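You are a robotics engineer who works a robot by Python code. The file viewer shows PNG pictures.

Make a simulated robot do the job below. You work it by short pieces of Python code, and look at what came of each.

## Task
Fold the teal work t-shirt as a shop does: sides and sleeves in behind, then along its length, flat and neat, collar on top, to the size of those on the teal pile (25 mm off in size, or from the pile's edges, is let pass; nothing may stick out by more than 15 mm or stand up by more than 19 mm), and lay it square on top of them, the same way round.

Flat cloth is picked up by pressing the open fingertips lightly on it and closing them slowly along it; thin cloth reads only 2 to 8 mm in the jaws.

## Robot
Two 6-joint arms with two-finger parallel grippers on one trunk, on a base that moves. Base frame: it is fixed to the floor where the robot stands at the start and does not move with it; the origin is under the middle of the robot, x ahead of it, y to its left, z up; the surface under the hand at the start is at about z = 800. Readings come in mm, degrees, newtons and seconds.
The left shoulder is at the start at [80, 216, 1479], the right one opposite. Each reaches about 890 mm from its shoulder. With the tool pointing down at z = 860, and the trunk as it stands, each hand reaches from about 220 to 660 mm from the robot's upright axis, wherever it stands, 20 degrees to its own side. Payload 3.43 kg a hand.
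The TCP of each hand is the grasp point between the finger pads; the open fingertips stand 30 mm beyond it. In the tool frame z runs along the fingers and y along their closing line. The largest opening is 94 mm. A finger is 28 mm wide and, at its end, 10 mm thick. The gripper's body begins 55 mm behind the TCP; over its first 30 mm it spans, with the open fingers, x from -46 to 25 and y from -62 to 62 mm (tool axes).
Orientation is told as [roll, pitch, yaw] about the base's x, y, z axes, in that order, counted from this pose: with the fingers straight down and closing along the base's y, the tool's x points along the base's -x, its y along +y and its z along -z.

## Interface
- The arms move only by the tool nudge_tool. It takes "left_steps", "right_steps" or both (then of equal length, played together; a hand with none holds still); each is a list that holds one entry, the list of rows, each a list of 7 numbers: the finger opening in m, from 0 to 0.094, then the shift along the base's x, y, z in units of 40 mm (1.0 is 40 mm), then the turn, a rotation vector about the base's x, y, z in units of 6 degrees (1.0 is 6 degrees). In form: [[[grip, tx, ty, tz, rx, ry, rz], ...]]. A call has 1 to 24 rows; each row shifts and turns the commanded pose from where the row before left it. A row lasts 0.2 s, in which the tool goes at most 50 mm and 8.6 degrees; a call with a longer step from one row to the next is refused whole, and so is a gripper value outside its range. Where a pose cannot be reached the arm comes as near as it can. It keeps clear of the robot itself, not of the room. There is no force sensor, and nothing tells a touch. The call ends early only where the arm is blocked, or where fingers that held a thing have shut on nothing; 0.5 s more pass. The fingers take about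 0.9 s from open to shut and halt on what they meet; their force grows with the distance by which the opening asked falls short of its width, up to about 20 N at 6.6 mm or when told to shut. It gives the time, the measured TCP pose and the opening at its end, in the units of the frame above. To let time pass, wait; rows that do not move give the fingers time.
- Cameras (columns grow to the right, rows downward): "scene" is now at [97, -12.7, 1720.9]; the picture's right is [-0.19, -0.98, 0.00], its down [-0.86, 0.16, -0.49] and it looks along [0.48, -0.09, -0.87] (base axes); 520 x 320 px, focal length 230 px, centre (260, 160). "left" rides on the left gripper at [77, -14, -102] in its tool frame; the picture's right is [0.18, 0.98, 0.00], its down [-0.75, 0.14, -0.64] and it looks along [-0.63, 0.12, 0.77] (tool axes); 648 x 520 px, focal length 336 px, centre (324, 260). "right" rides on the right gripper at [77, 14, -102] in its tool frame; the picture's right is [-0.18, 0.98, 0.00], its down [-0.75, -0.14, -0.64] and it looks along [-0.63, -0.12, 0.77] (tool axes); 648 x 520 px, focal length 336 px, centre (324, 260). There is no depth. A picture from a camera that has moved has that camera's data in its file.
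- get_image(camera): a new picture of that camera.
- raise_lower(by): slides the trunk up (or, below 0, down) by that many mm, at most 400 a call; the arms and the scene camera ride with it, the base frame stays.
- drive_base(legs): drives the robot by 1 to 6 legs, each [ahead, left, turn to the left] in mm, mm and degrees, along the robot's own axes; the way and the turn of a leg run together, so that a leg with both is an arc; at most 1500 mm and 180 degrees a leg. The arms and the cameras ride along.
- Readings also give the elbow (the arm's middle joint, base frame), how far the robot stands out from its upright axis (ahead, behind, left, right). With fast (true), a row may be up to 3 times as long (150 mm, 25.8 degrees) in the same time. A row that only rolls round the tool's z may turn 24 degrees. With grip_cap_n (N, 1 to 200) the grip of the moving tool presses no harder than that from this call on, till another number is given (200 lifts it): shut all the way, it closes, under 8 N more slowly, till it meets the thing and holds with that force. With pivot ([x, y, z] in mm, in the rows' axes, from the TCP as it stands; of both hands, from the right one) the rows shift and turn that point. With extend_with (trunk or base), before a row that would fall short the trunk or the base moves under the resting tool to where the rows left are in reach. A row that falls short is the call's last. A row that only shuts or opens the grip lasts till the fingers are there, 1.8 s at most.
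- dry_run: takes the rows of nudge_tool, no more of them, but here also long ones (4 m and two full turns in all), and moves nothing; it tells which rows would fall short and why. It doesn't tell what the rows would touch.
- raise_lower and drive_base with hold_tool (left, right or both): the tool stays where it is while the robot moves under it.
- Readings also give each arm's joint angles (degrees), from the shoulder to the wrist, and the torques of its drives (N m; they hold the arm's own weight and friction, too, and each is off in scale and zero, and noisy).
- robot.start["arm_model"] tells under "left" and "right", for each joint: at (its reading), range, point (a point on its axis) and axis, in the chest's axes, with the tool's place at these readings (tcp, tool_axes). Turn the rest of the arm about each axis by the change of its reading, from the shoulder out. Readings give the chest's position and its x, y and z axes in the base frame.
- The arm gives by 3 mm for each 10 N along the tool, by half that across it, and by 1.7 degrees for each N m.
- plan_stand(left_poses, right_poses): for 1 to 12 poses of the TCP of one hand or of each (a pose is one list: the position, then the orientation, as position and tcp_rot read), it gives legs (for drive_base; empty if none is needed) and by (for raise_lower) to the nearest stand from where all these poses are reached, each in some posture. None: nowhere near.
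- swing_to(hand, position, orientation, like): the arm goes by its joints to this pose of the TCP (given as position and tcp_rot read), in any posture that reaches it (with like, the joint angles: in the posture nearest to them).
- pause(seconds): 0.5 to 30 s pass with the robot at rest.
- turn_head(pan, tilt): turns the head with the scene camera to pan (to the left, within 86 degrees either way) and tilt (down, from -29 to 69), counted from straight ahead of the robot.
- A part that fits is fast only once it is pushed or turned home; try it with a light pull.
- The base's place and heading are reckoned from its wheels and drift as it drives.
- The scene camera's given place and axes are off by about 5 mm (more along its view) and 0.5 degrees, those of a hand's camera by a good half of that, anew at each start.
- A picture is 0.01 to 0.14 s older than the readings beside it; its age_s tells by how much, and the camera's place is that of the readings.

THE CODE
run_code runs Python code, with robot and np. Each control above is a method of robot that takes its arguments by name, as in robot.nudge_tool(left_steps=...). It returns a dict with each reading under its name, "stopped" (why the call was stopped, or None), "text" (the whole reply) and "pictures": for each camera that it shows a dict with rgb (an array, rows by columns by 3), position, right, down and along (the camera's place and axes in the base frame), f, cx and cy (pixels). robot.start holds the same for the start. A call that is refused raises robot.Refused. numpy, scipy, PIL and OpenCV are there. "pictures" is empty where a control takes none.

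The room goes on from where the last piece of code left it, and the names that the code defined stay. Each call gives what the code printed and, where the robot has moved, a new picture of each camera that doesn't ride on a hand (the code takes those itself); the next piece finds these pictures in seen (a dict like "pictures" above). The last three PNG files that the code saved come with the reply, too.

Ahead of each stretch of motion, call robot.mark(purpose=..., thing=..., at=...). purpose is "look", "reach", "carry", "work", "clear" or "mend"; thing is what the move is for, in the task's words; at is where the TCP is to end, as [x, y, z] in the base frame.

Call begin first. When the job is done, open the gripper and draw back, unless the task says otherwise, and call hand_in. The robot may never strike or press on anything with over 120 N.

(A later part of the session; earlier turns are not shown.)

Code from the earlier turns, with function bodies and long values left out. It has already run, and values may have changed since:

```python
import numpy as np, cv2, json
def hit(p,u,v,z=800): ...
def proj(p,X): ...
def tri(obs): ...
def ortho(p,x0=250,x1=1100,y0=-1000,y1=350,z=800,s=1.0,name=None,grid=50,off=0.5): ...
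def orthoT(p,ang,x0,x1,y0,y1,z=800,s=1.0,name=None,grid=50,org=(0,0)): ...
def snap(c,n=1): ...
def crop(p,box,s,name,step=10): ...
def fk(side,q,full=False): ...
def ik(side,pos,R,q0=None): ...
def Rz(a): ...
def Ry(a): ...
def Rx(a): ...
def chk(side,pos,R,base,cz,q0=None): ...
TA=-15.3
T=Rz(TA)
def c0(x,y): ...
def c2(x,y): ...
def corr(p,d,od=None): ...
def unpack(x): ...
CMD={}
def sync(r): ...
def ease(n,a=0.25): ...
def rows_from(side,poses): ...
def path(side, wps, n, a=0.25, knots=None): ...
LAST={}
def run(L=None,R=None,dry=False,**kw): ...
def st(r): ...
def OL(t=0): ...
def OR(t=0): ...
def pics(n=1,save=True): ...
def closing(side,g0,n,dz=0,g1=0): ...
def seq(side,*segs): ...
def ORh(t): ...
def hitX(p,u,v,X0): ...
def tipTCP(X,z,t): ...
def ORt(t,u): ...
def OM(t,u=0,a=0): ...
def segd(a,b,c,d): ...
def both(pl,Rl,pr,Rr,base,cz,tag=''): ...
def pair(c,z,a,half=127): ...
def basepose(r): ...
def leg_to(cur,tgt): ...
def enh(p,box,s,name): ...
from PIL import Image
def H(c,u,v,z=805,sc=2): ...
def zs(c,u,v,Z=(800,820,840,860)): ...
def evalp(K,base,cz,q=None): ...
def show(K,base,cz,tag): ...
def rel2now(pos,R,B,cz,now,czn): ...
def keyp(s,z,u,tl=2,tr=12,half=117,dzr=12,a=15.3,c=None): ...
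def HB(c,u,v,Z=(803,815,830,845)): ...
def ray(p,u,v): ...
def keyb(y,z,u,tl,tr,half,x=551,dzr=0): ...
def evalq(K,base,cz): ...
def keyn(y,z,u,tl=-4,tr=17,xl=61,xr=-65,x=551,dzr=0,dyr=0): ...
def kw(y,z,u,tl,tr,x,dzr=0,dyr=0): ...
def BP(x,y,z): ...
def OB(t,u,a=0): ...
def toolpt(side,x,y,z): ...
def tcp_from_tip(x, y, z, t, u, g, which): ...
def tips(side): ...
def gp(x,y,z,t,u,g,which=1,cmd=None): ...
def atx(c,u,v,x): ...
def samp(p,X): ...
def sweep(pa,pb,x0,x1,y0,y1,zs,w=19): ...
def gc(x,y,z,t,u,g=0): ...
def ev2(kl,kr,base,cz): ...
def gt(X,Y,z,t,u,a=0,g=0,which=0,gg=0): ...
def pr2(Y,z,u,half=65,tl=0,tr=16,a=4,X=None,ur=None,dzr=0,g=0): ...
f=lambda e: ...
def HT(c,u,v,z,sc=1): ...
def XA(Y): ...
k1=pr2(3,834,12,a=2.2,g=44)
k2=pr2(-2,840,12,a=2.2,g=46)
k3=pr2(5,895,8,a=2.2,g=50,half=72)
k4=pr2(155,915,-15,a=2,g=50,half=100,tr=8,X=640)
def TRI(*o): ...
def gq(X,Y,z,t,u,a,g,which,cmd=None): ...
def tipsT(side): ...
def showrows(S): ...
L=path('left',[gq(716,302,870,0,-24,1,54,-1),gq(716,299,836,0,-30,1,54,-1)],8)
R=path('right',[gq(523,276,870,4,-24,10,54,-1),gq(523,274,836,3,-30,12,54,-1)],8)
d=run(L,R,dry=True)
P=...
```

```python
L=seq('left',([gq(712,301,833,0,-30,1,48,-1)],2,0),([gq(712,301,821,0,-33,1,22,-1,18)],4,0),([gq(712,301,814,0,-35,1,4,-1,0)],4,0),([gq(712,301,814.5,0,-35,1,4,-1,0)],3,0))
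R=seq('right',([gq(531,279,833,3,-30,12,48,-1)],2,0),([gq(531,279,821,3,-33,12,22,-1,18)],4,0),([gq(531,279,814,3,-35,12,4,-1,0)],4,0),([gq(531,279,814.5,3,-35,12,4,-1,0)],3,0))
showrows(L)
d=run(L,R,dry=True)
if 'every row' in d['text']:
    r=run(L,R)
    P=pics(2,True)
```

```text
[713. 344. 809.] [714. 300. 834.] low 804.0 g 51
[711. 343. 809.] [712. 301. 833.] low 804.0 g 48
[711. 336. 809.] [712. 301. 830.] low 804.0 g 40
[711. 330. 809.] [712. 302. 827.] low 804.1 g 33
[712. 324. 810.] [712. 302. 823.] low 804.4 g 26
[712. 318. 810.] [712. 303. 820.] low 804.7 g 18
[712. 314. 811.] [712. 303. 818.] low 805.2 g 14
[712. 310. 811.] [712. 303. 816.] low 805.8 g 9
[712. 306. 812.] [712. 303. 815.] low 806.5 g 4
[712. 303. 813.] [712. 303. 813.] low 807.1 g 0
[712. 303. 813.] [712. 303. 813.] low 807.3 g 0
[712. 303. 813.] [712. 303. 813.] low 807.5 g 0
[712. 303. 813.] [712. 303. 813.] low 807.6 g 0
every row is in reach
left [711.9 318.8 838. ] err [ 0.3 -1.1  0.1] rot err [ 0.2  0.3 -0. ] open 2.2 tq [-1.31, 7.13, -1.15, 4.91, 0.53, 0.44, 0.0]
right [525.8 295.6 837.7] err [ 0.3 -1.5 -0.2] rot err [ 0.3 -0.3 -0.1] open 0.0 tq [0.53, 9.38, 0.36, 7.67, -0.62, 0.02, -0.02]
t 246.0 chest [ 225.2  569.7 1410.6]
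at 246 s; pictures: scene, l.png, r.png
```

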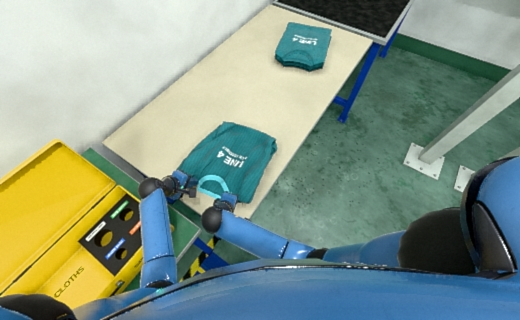

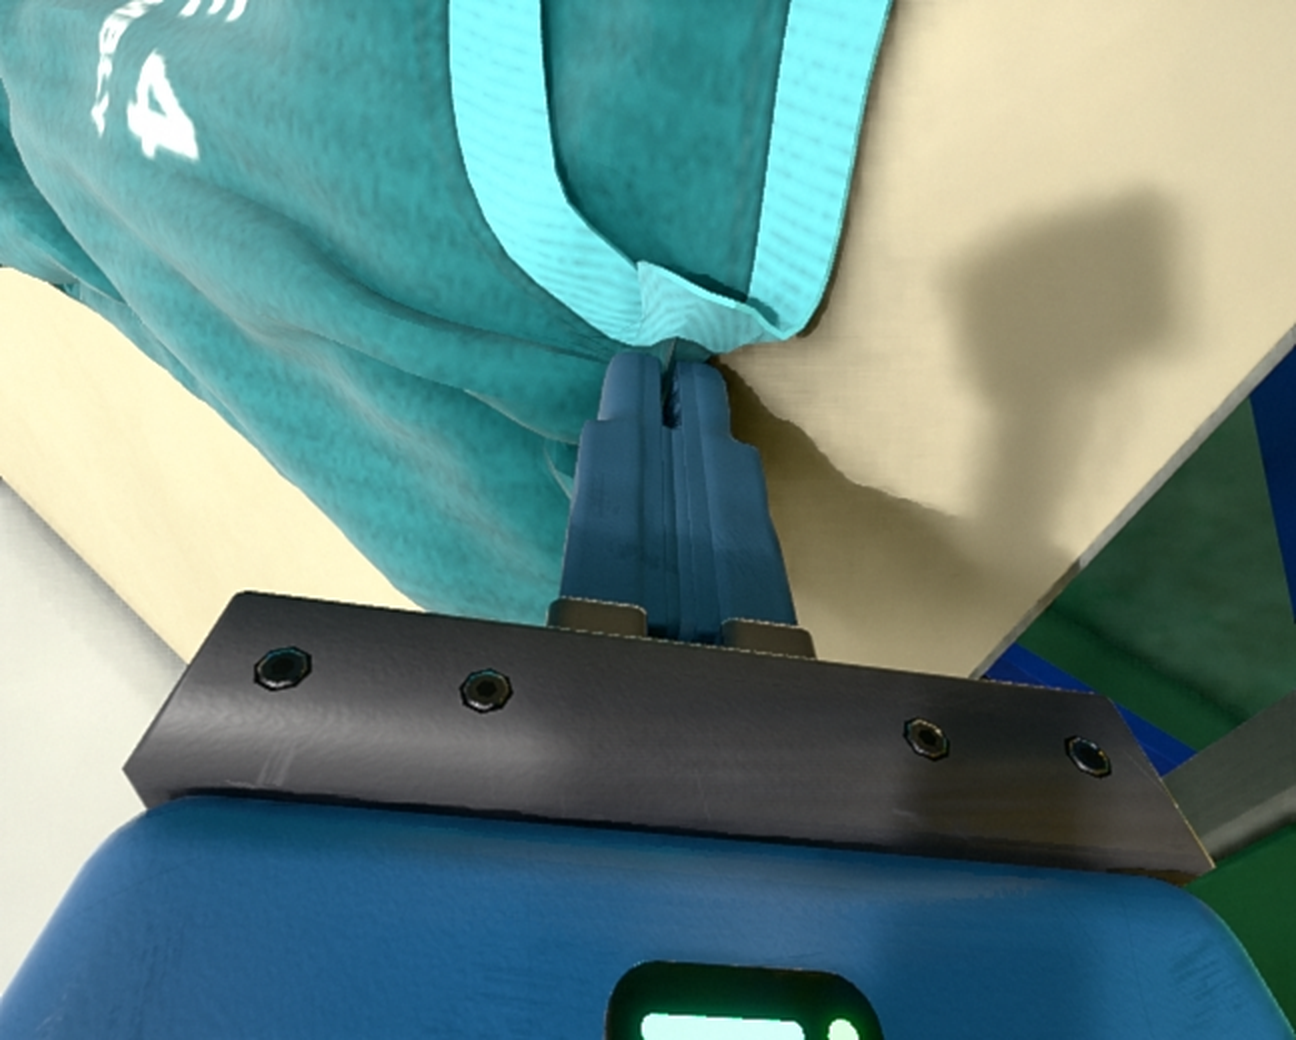

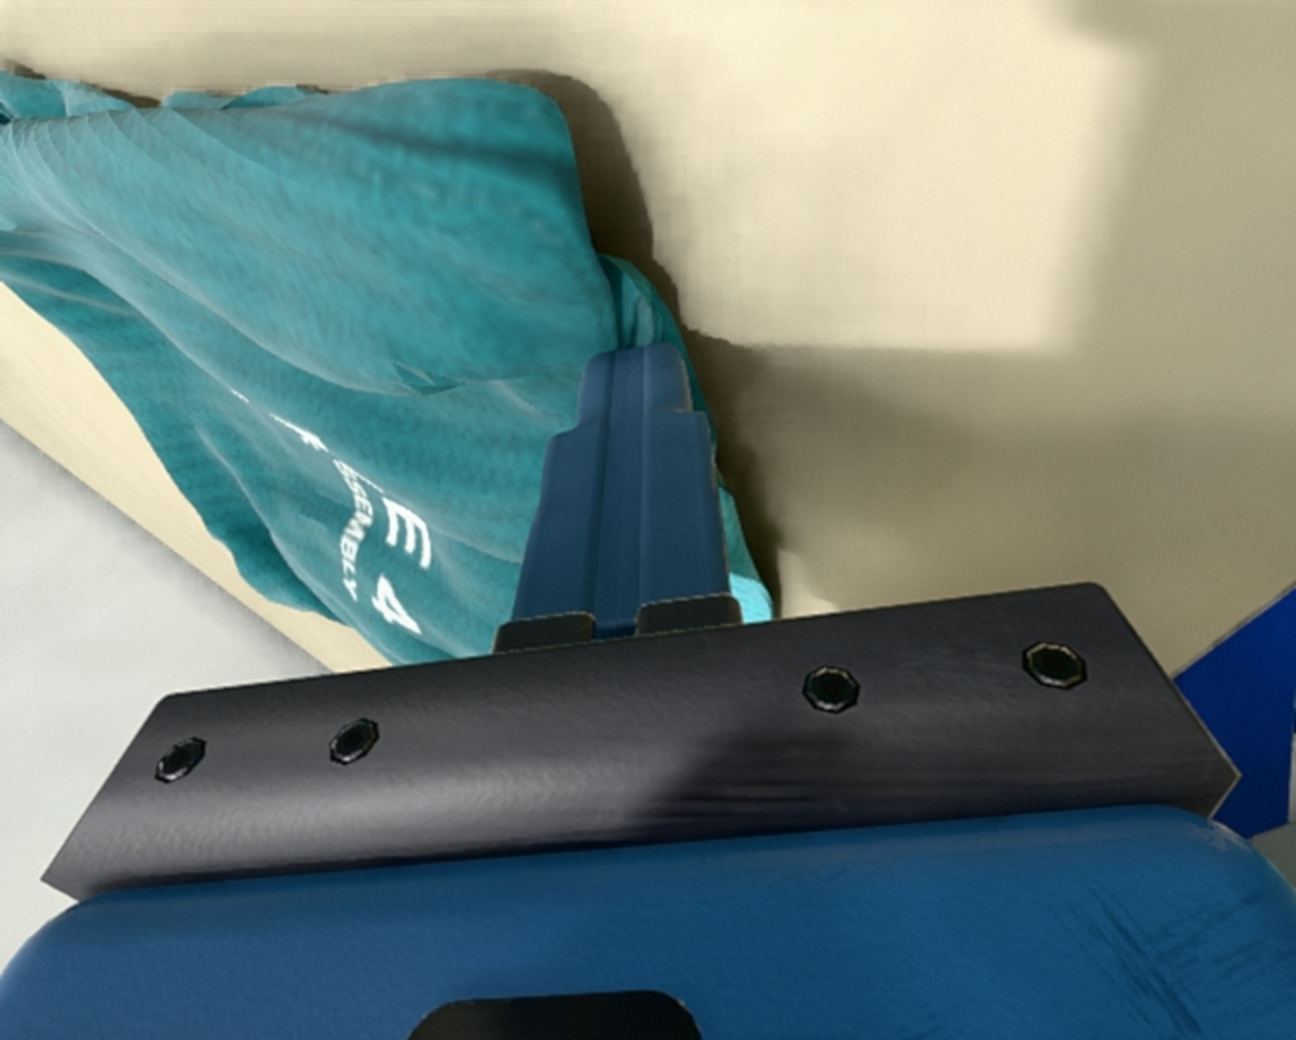

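```python
robot.mark(purpose='mend',thing='teal work t-shirt: grip both shoulder seams again',at=(T@np.array([528,285,832.])).tolist())
L=seq('left',([gq(712,301,822,0,-30,1,10,-1,12)],2,0),([gq(712,296,834,0,-18,1,46,-1,54),gq(712,292,832,0,-8,1,56,-1)],6))
R=seq('right',([gq(531,279,824,3,-30,12,10,-1,12)],2,0),([gq(532,277,834,1,-18,12,46,-1,54),gq(532,274,832,0,-8,12,54,-1)],6))
d=run(L,R,dry=True)
if 'every row' in d['text']:
    r=run(L,R)
    P=pics(2,True);print(tipsT('left'),tipsT('right'))
```

```text
every row is in reach
left [711.7 322.6 857.9] err [ 0.2 -1.3  0.1] rot err [-0.1 -0.2  0.2] open 55.0 tq [-0.62, 9.44, -1.41, 4.94, 0.08, 0.15, -0.06]
right [526.2 302.9 856.7] err [ 0.7 -1.3 -1.3] rot err [0.  0.1 0. ] open 54.3 tq [0.64, 11.64, 0.43, 7.7, -0.14, 0.07, 0.04]
t 248.7 chest [ 225.3  569.5 1410.6]
(array([711., 346., 824.]), array([712., 291., 832.])) (array([521., 325., 823.]), array([533., 273., 831.]))
at 249 s; pictures: scene, l.png, r.png
```

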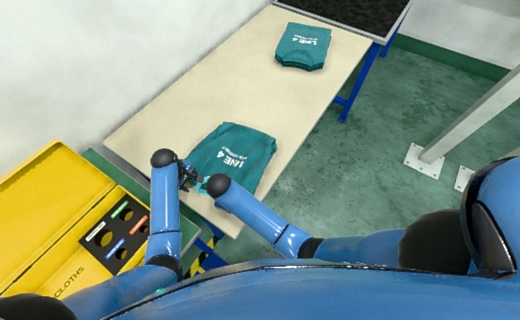

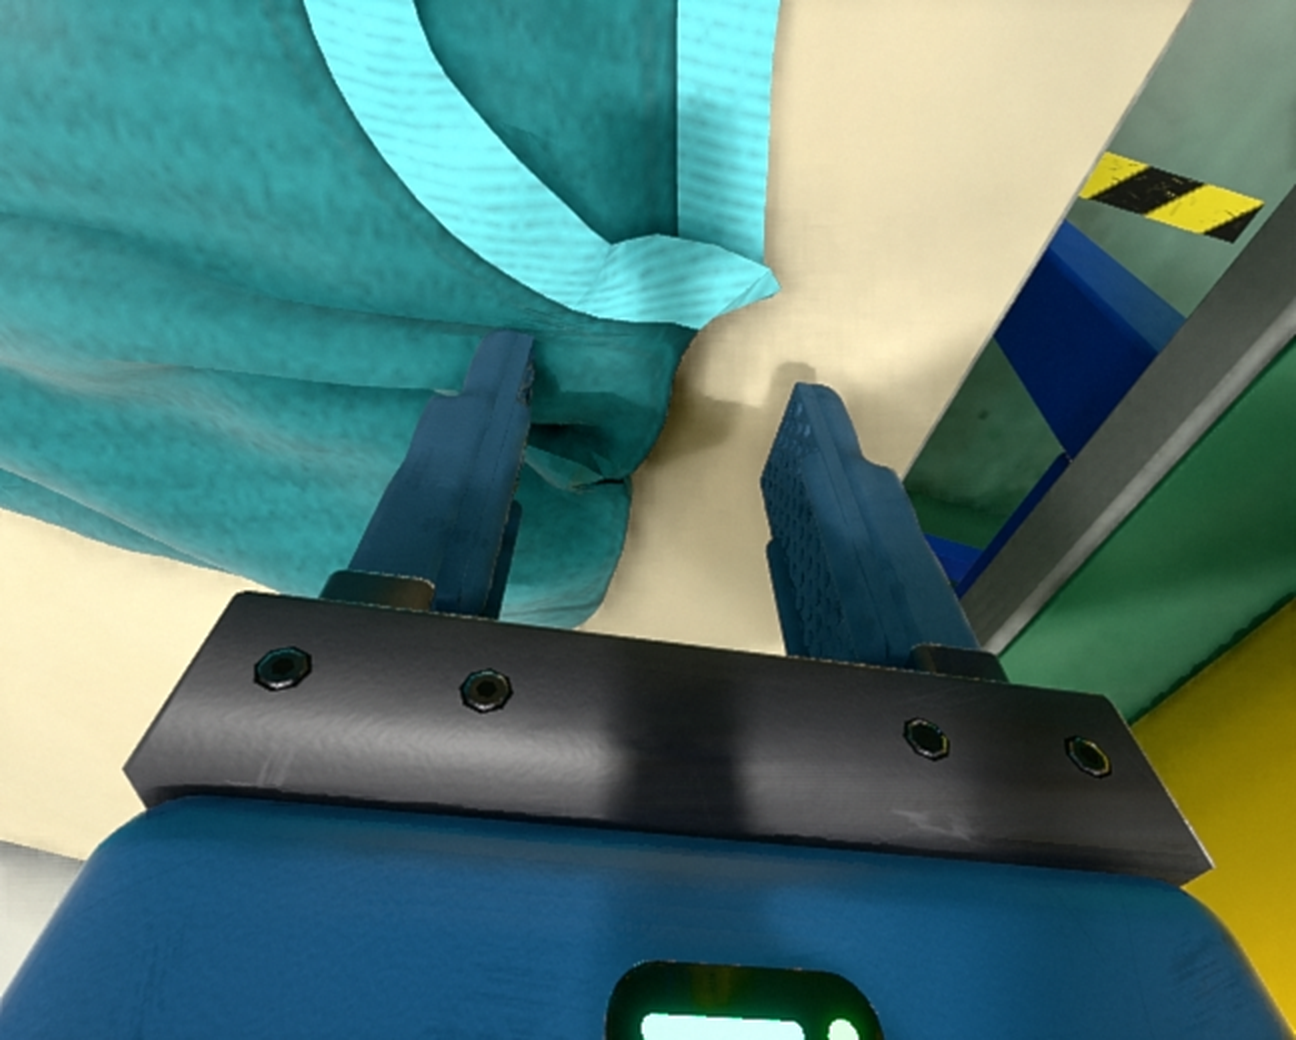

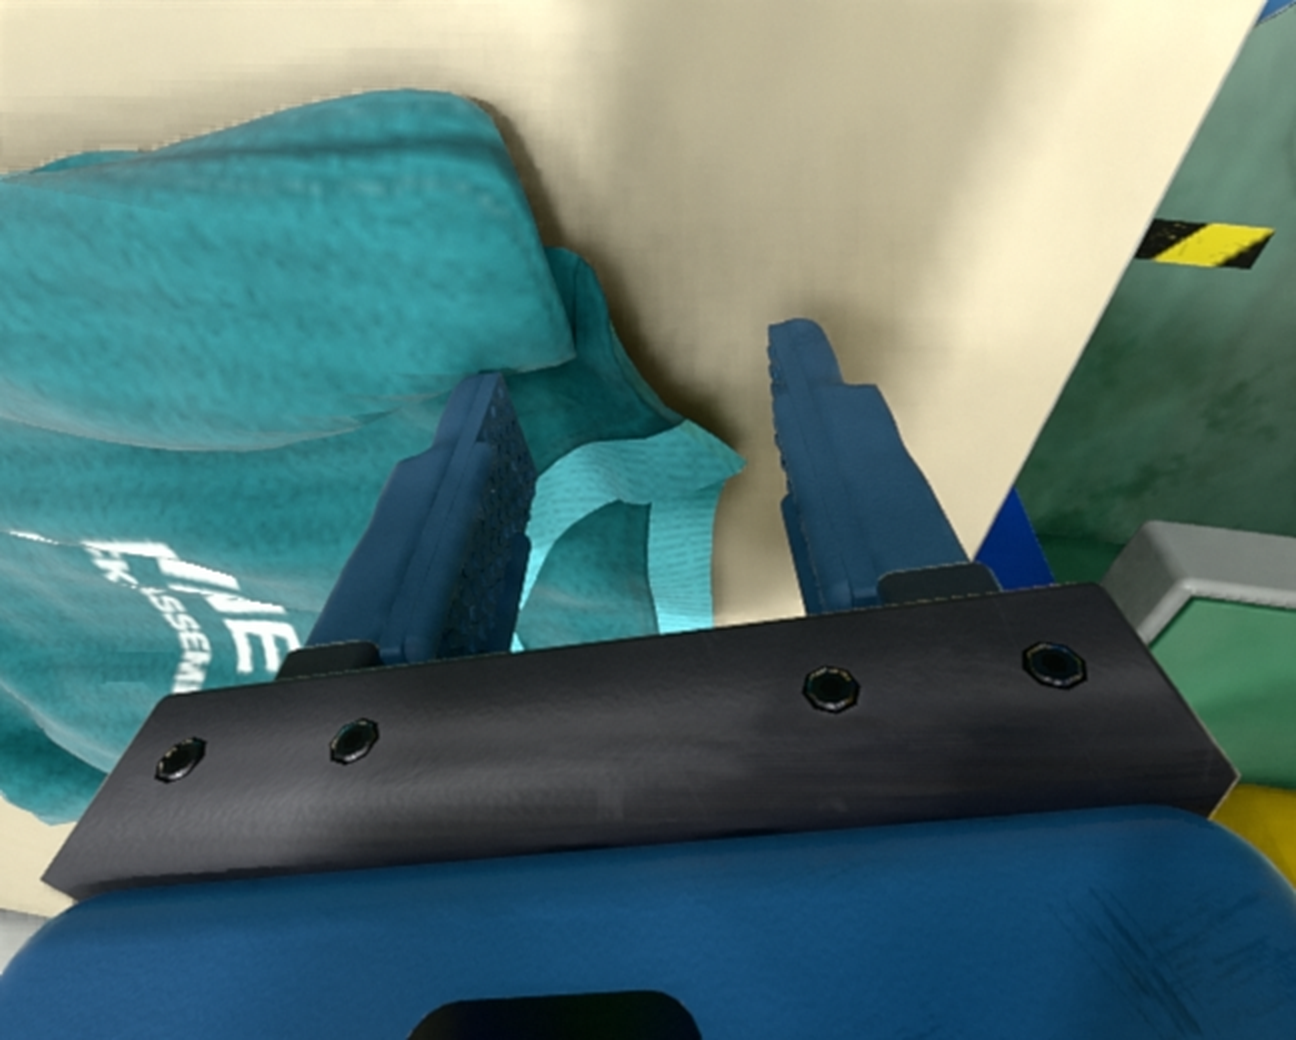

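```python
L=seq('left',([gq(712,291,805,0,-5,1,54,-1)],4),([gq(712,291,803.5,0,-7,1,26,-1,22)],5,0),([gq(712,291,801.5,0,-6,1,5,-1,0)],5,0),([gq(712,291,802,0,-6,1,5,-1,0)],2,0))
R=seq('right',([gq(533,274,805,0,-5,12,54,-1)],4),([gq(533,274,803.5,0,-7,12,26,-1,22)],5,0),([gq(533,274,801.5,0,-6,12,5,-1,0)],5,0),([gq(533,274,802,0,-6,12,5,-1,0)],2,0))
showrows(L[3:])
d=run(L,R,dry=True)
if 'every row' in d['text']:
    r=run(L,R)
    P=pics(2,True);print(tipsT('left'),tipsT('right'))
```

```text
[711. 345. 800.] [712. 291. 805.] low 799.4 g 54
[711. 339. 800.] [712. 291. 805.] low 799.3 g 48
[711. 333. 800.] [712. 292. 804.] low 799.3 g 41
[711. 327. 800.] [712. 292. 804.] low 799.2 g 35
[711. 321. 800.] [712. 293. 804.] low 799.3 g 28
[712. 315. 801.] [712. 293. 803.] low 799.4 g 22
[712. 311. 801.] [712. 293. 803.] low 799.6 g 18
[712. 306. 801.] [712. 293. 802.] low 799.7 g 13
[712. 302. 801.] [712. 293. 802.] low 799.9 g 9
[712. 298. 801.] [712. 293. 802.] low 800.1 g 4
[712. 293. 801.] [712. 293. 801.] low 800.2 g 0
[712. 293. 801.] [712. 293. 801.] low 800.4 g 0
[712. 293. 802.] [712. 293. 802.] low 800.7 g 0
every row is in reach
left [712.1 297.2 833.6] err [0.2 0.6 2. ] rot err [-0.1 -0.1  0.2] open 3.5 tq [-2.96, 10.09, -0.95, 4.01, 0.42, 0.67, 0.07]
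right [533.5 280.1 833.9] err [1.7 0.6 2.3] rot err [-0.  -0.   0.2] open 4.8 tq [2.71, 9.2, 0.36, 5.92, -0.92, 0.29, -0.02]
t 252.1 chest [ 224.2  571.3 1410.6]
(array([712., 296., 804.]), array([712., 292., 804.])) (array([534., 279., 804.]), array([535., 275., 804.]))
at 252 s; pictures: scene, l.png, r.png
```

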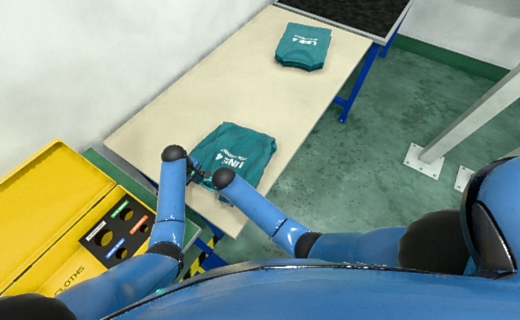

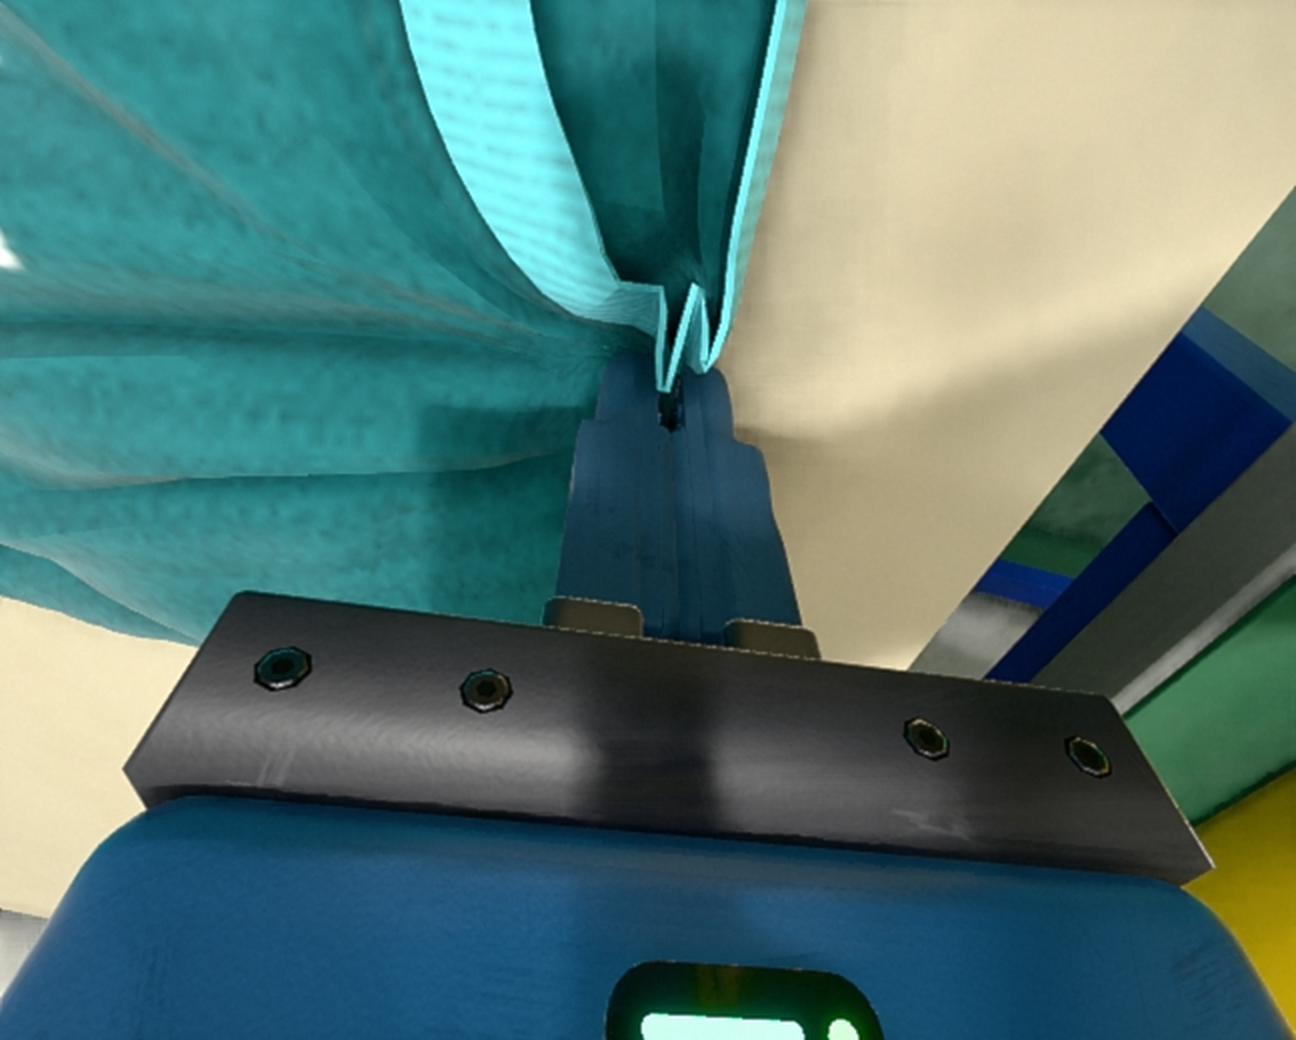

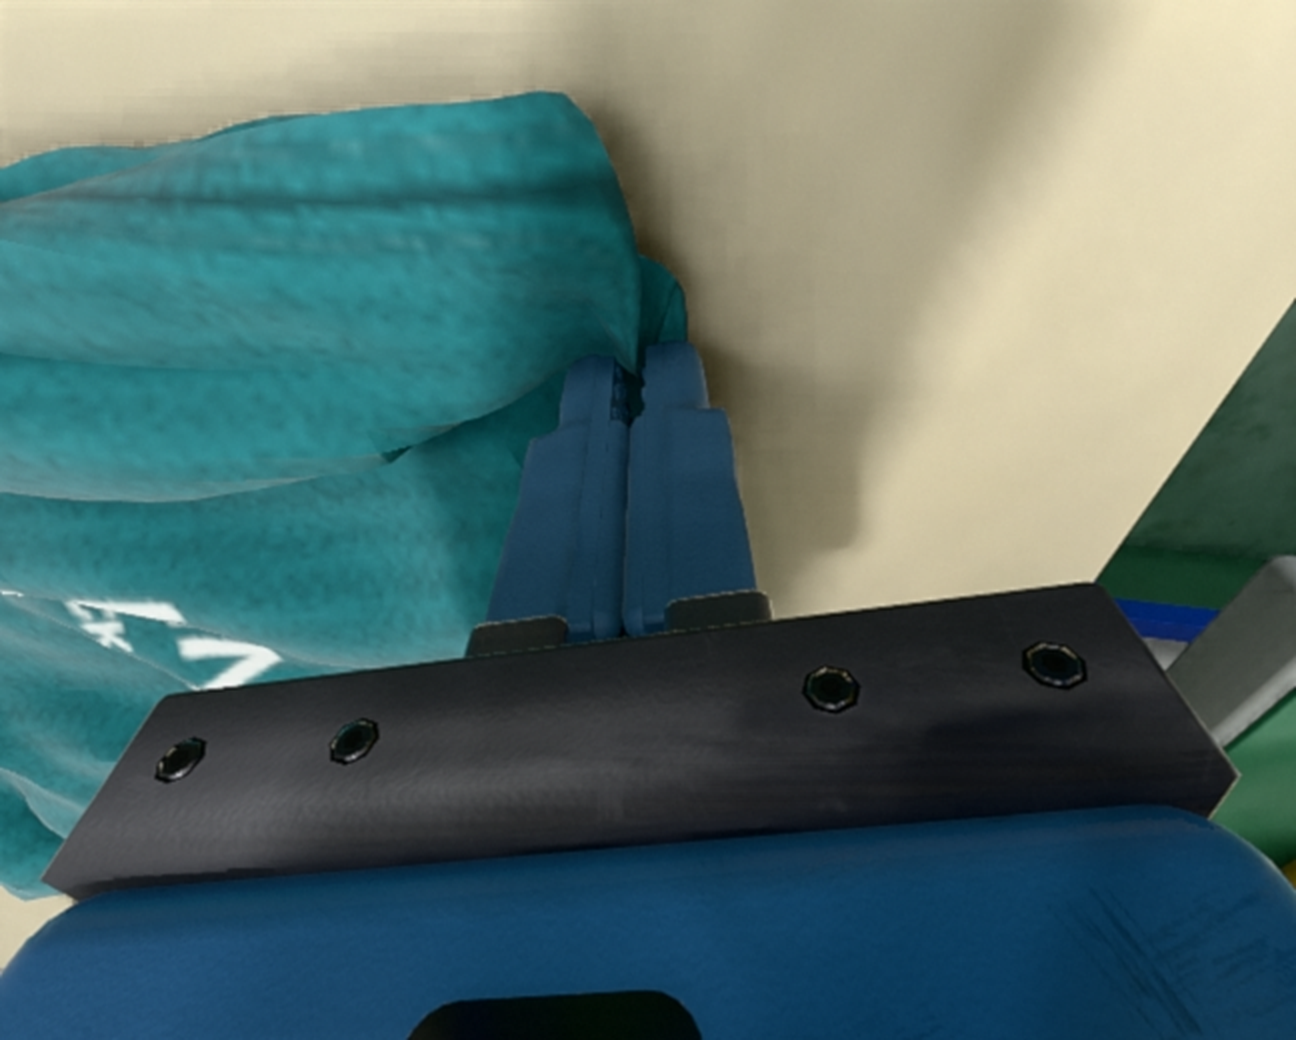

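```python
robot.mark(purpose='mend',thing='teal work t-shirt: open it face down',at=(T@np.array([565,-415,845.])).tolist())
W=[pr2(282,850,-8,half=94,tr=3,a=4,X=624),pr2(262,965,-10,half=103,tl=2,tr=8,a=2,X=630)]
L=path('left',[w[0] for w in W],10);R=path('right',[w[1] for w in W],10)
d=run(L,R,dry=True)
if 'every row' in d['text']:
    r=run(L,R)
    P=pics(2,True)
    Image.fromarray(P['scene']['rgb']).resize((1040,640),Image.LANCZOS).save('s.png')
```

```text
every row is in reach
left [731.9 269.  994. ] err [ 0.2 -1.8 -0.5] rot err [0.  0.1 0.3] open 3.2 tq [-0.14, 12.03, -0.89, 4.57, -0.2, 0.56, -0.02]
right [524.3 260.9 993.3] err [ 1.6 -2.5 -1. ] rot err [ 0.2  0.  -0.1] open 2.3 tq [0.45, 10.33, 0.28, 7.26, -0.12, 0.04, 0.03]
t 254.8 chest [ 225.4  569.2 1410.6]
at 255 s; pictures: scene, l.png, r.png, s.png
```

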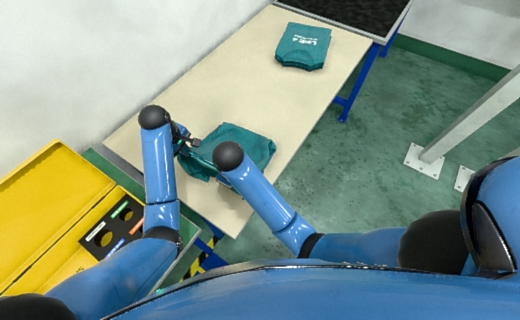

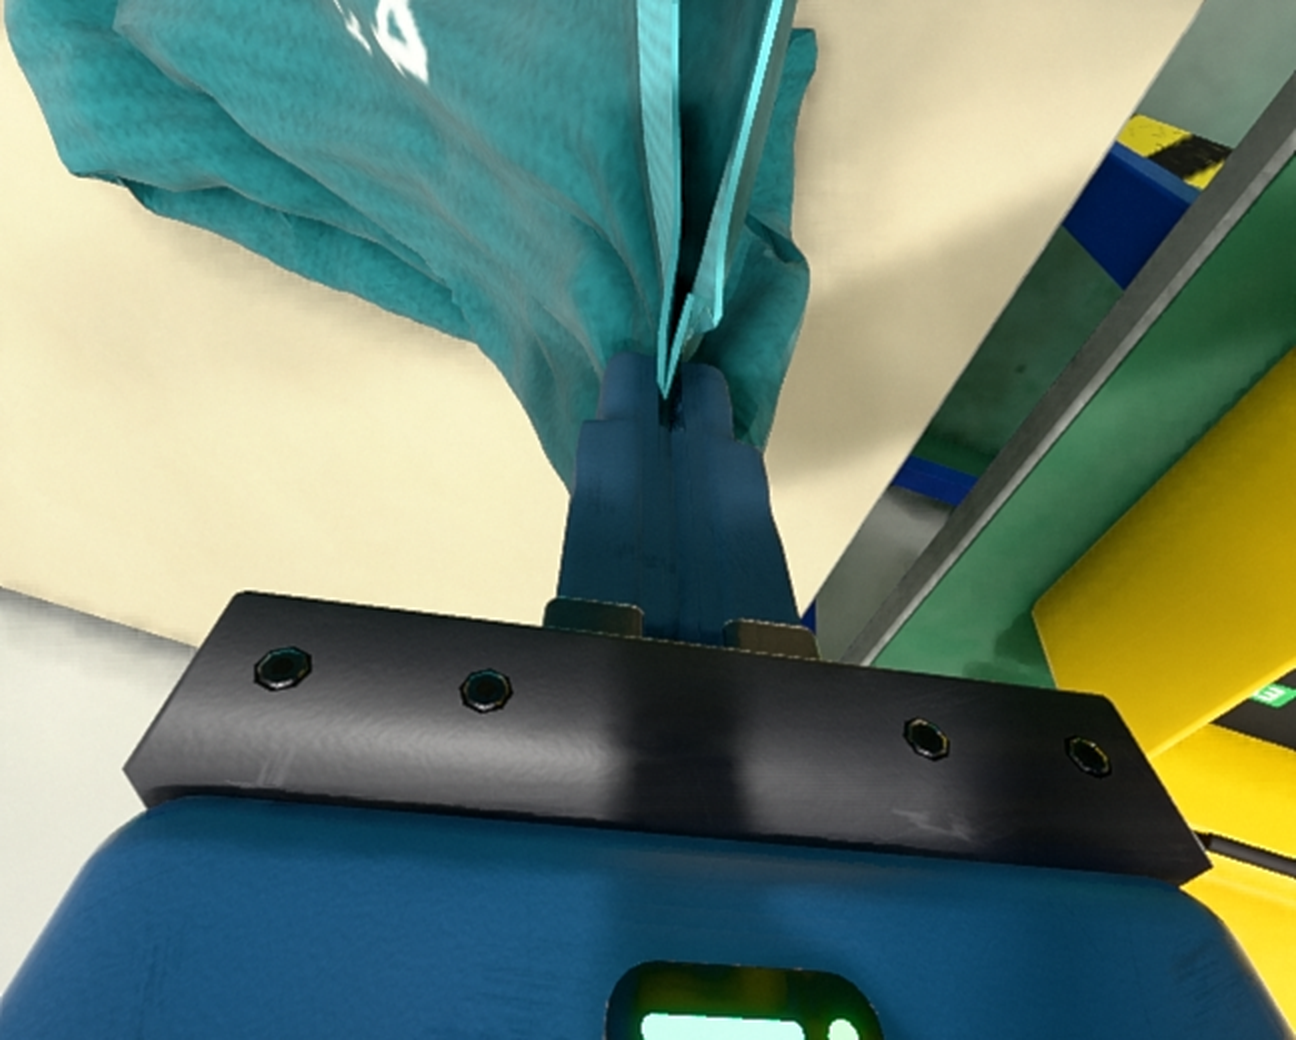

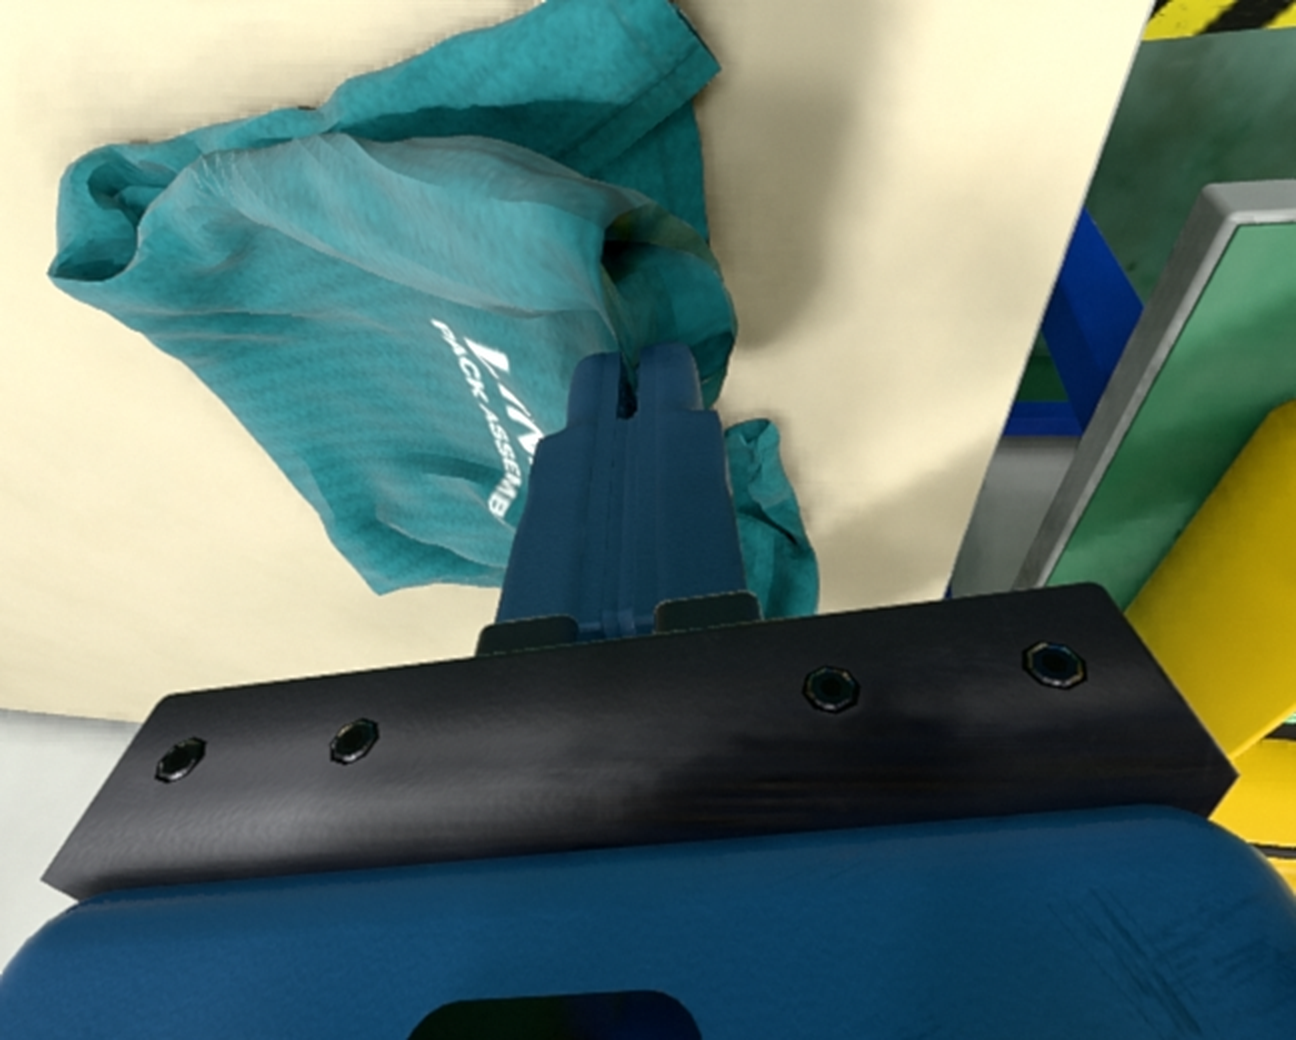

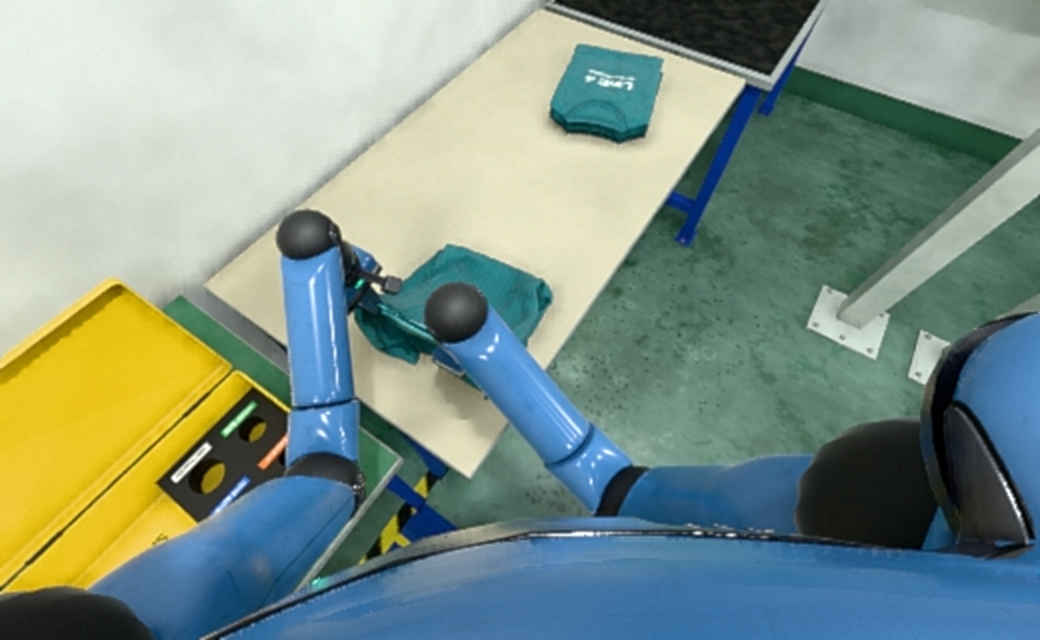

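```python
cur=basepose(LAST['r']);lg=leg_to(cur,(260,-60,-47));print(cur,lg)
r=robot.drive_base(legs=[lg]);LAST['r']=r;print(r['stopped'],basepose(r));sync(r)
for s in CMD: CMD[s][2]=0.
st(r);print(tipsT('left'),tipsT('right'))
P=pics(2,True)
Image.fromarray(P['scene']['rgb']).resize((1040,640),Image.LANCZOS).save('s.png')
```

```text
[222.8 571.4 -47.1] [487.527829085774, -403.0193678644937, 0.09999999999999432]
None [252.6 -77.9 -48.3]
left [ 759.6 -378.1  994.3] err [0. 0. 0.] rot err [0. 0. 0.] open 3.2 tq [-0.58, 11.81, -1.13, 5.1, -0.08, 0.58, -0.02]
right [ 551.4 -383.7  993.8] err [0. 0. 0.] rot err [0. 0. 0.] open 2.3 tq [0.7, 10.77, 0.36, 7.33, -0.33, 0.03, -0.01]
t 259.9 chest [ 256.2  -72.6 1410.6]
(array([ 761., -382.,  965.]), array([ 761., -385.,  965.])) (array([ 556., -388.,  964.]), array([ 556., -390.,  965.]))
at 260 s; pictures: scene, l.png, r.png, s.png
```

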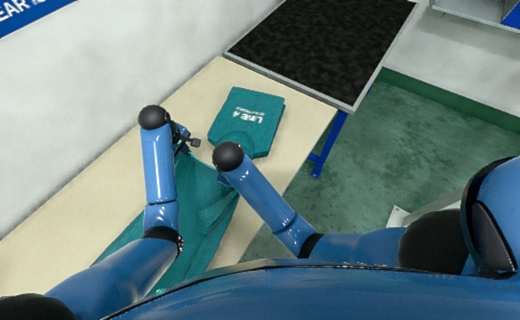

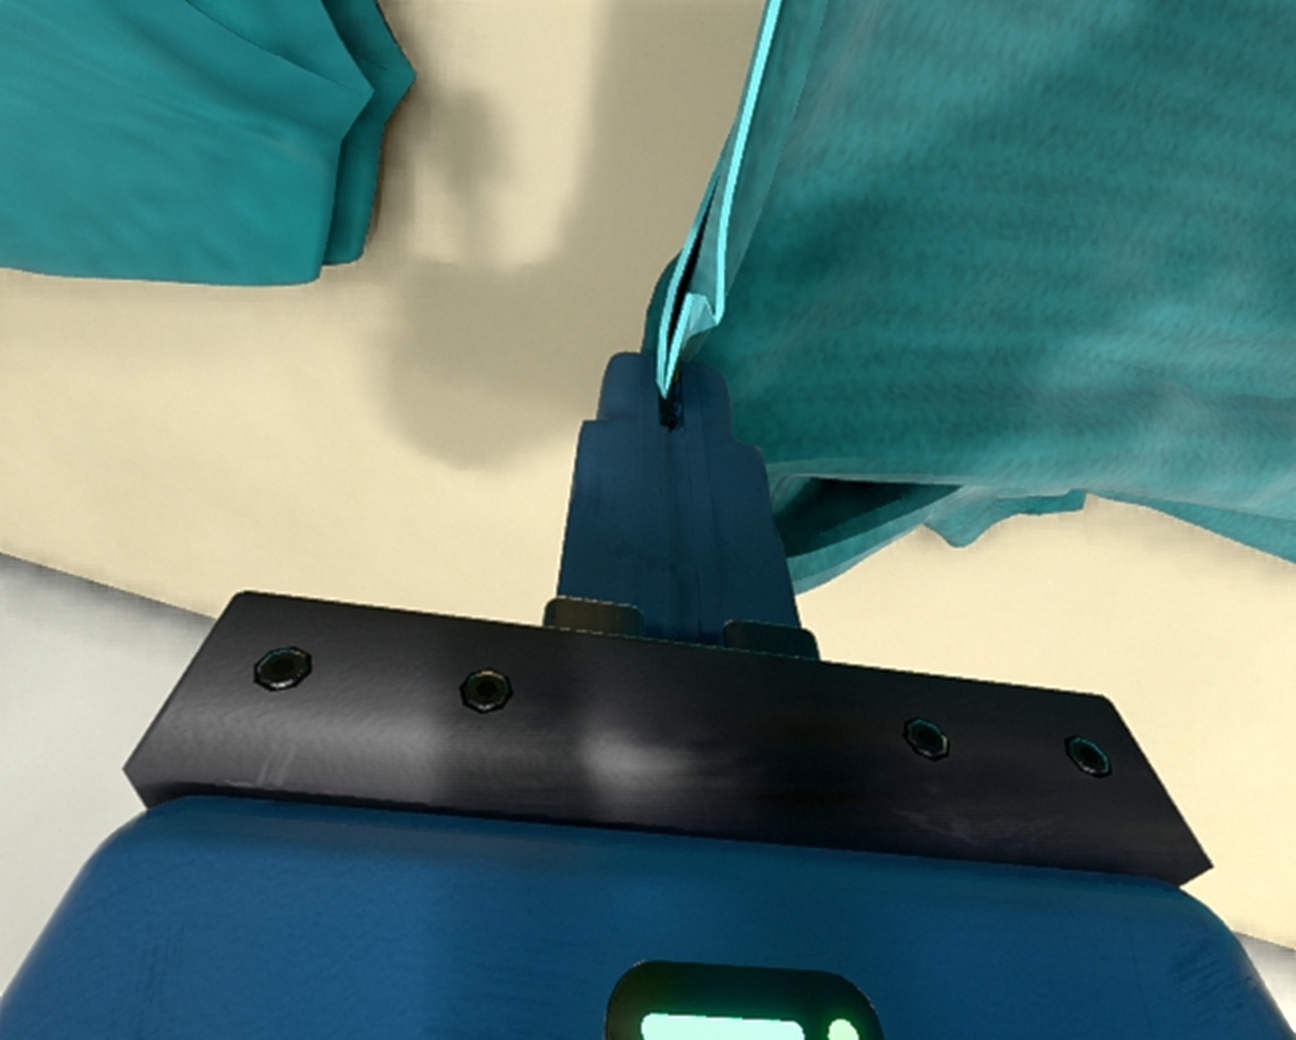

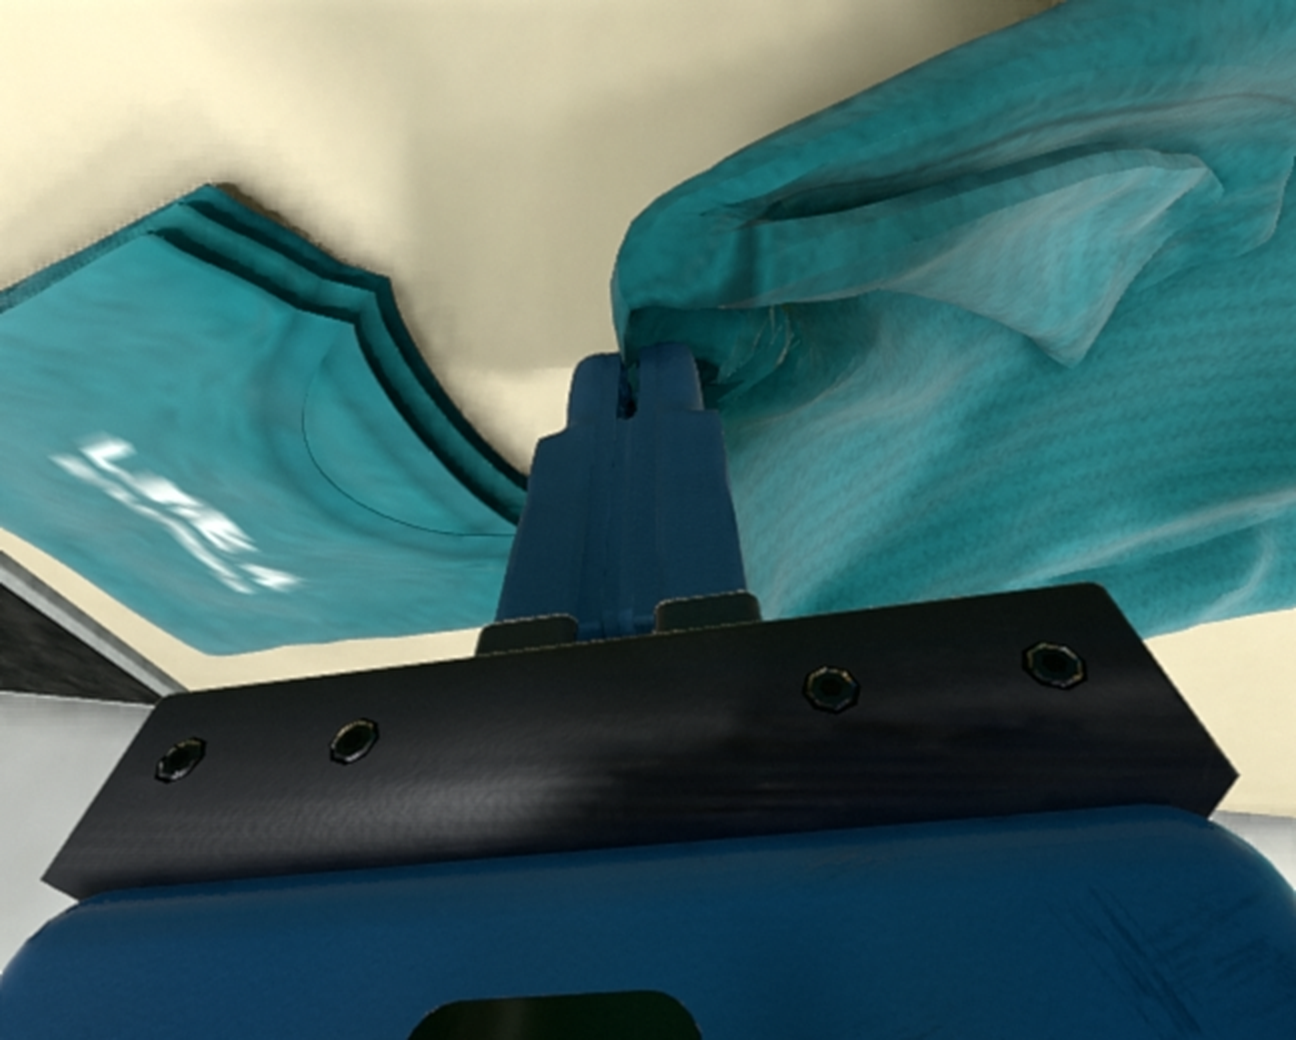

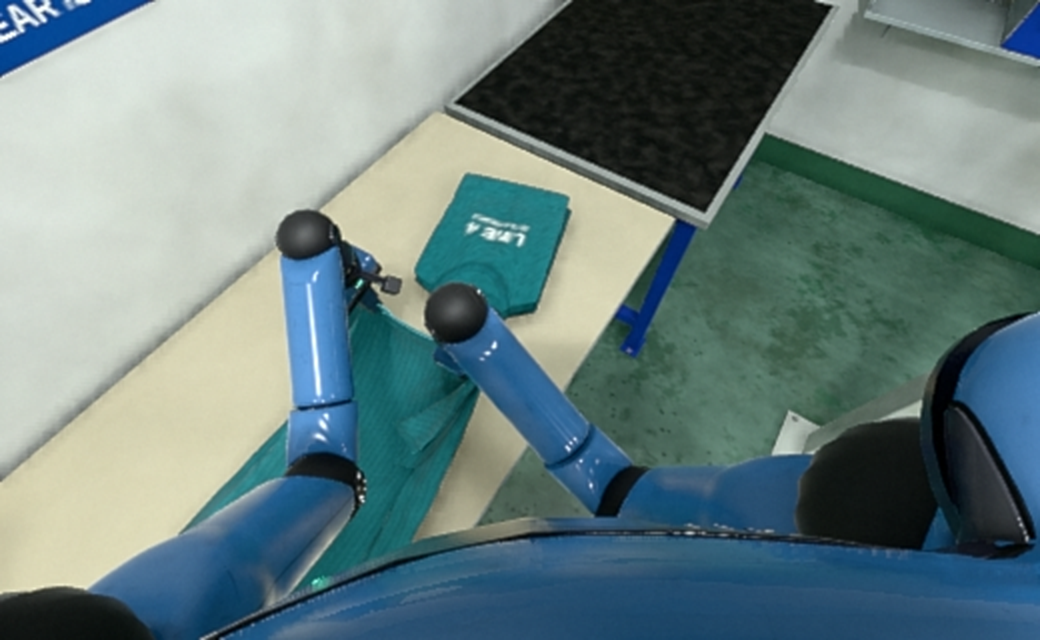

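```python
print(tipsT('left'),tipsT('right'))
P=pics(3) if True else None
print(P.keys())
```

```text
(array([ 761., -382.,  965.]), array([ 761., -385.,  965.])) (array([ 556., -388.,  964.]), array([ 556., -390.,  965.]))
dict_keys(['scene', 'left', 'right'])
at 260 s; pictures: l.png, r.png
```

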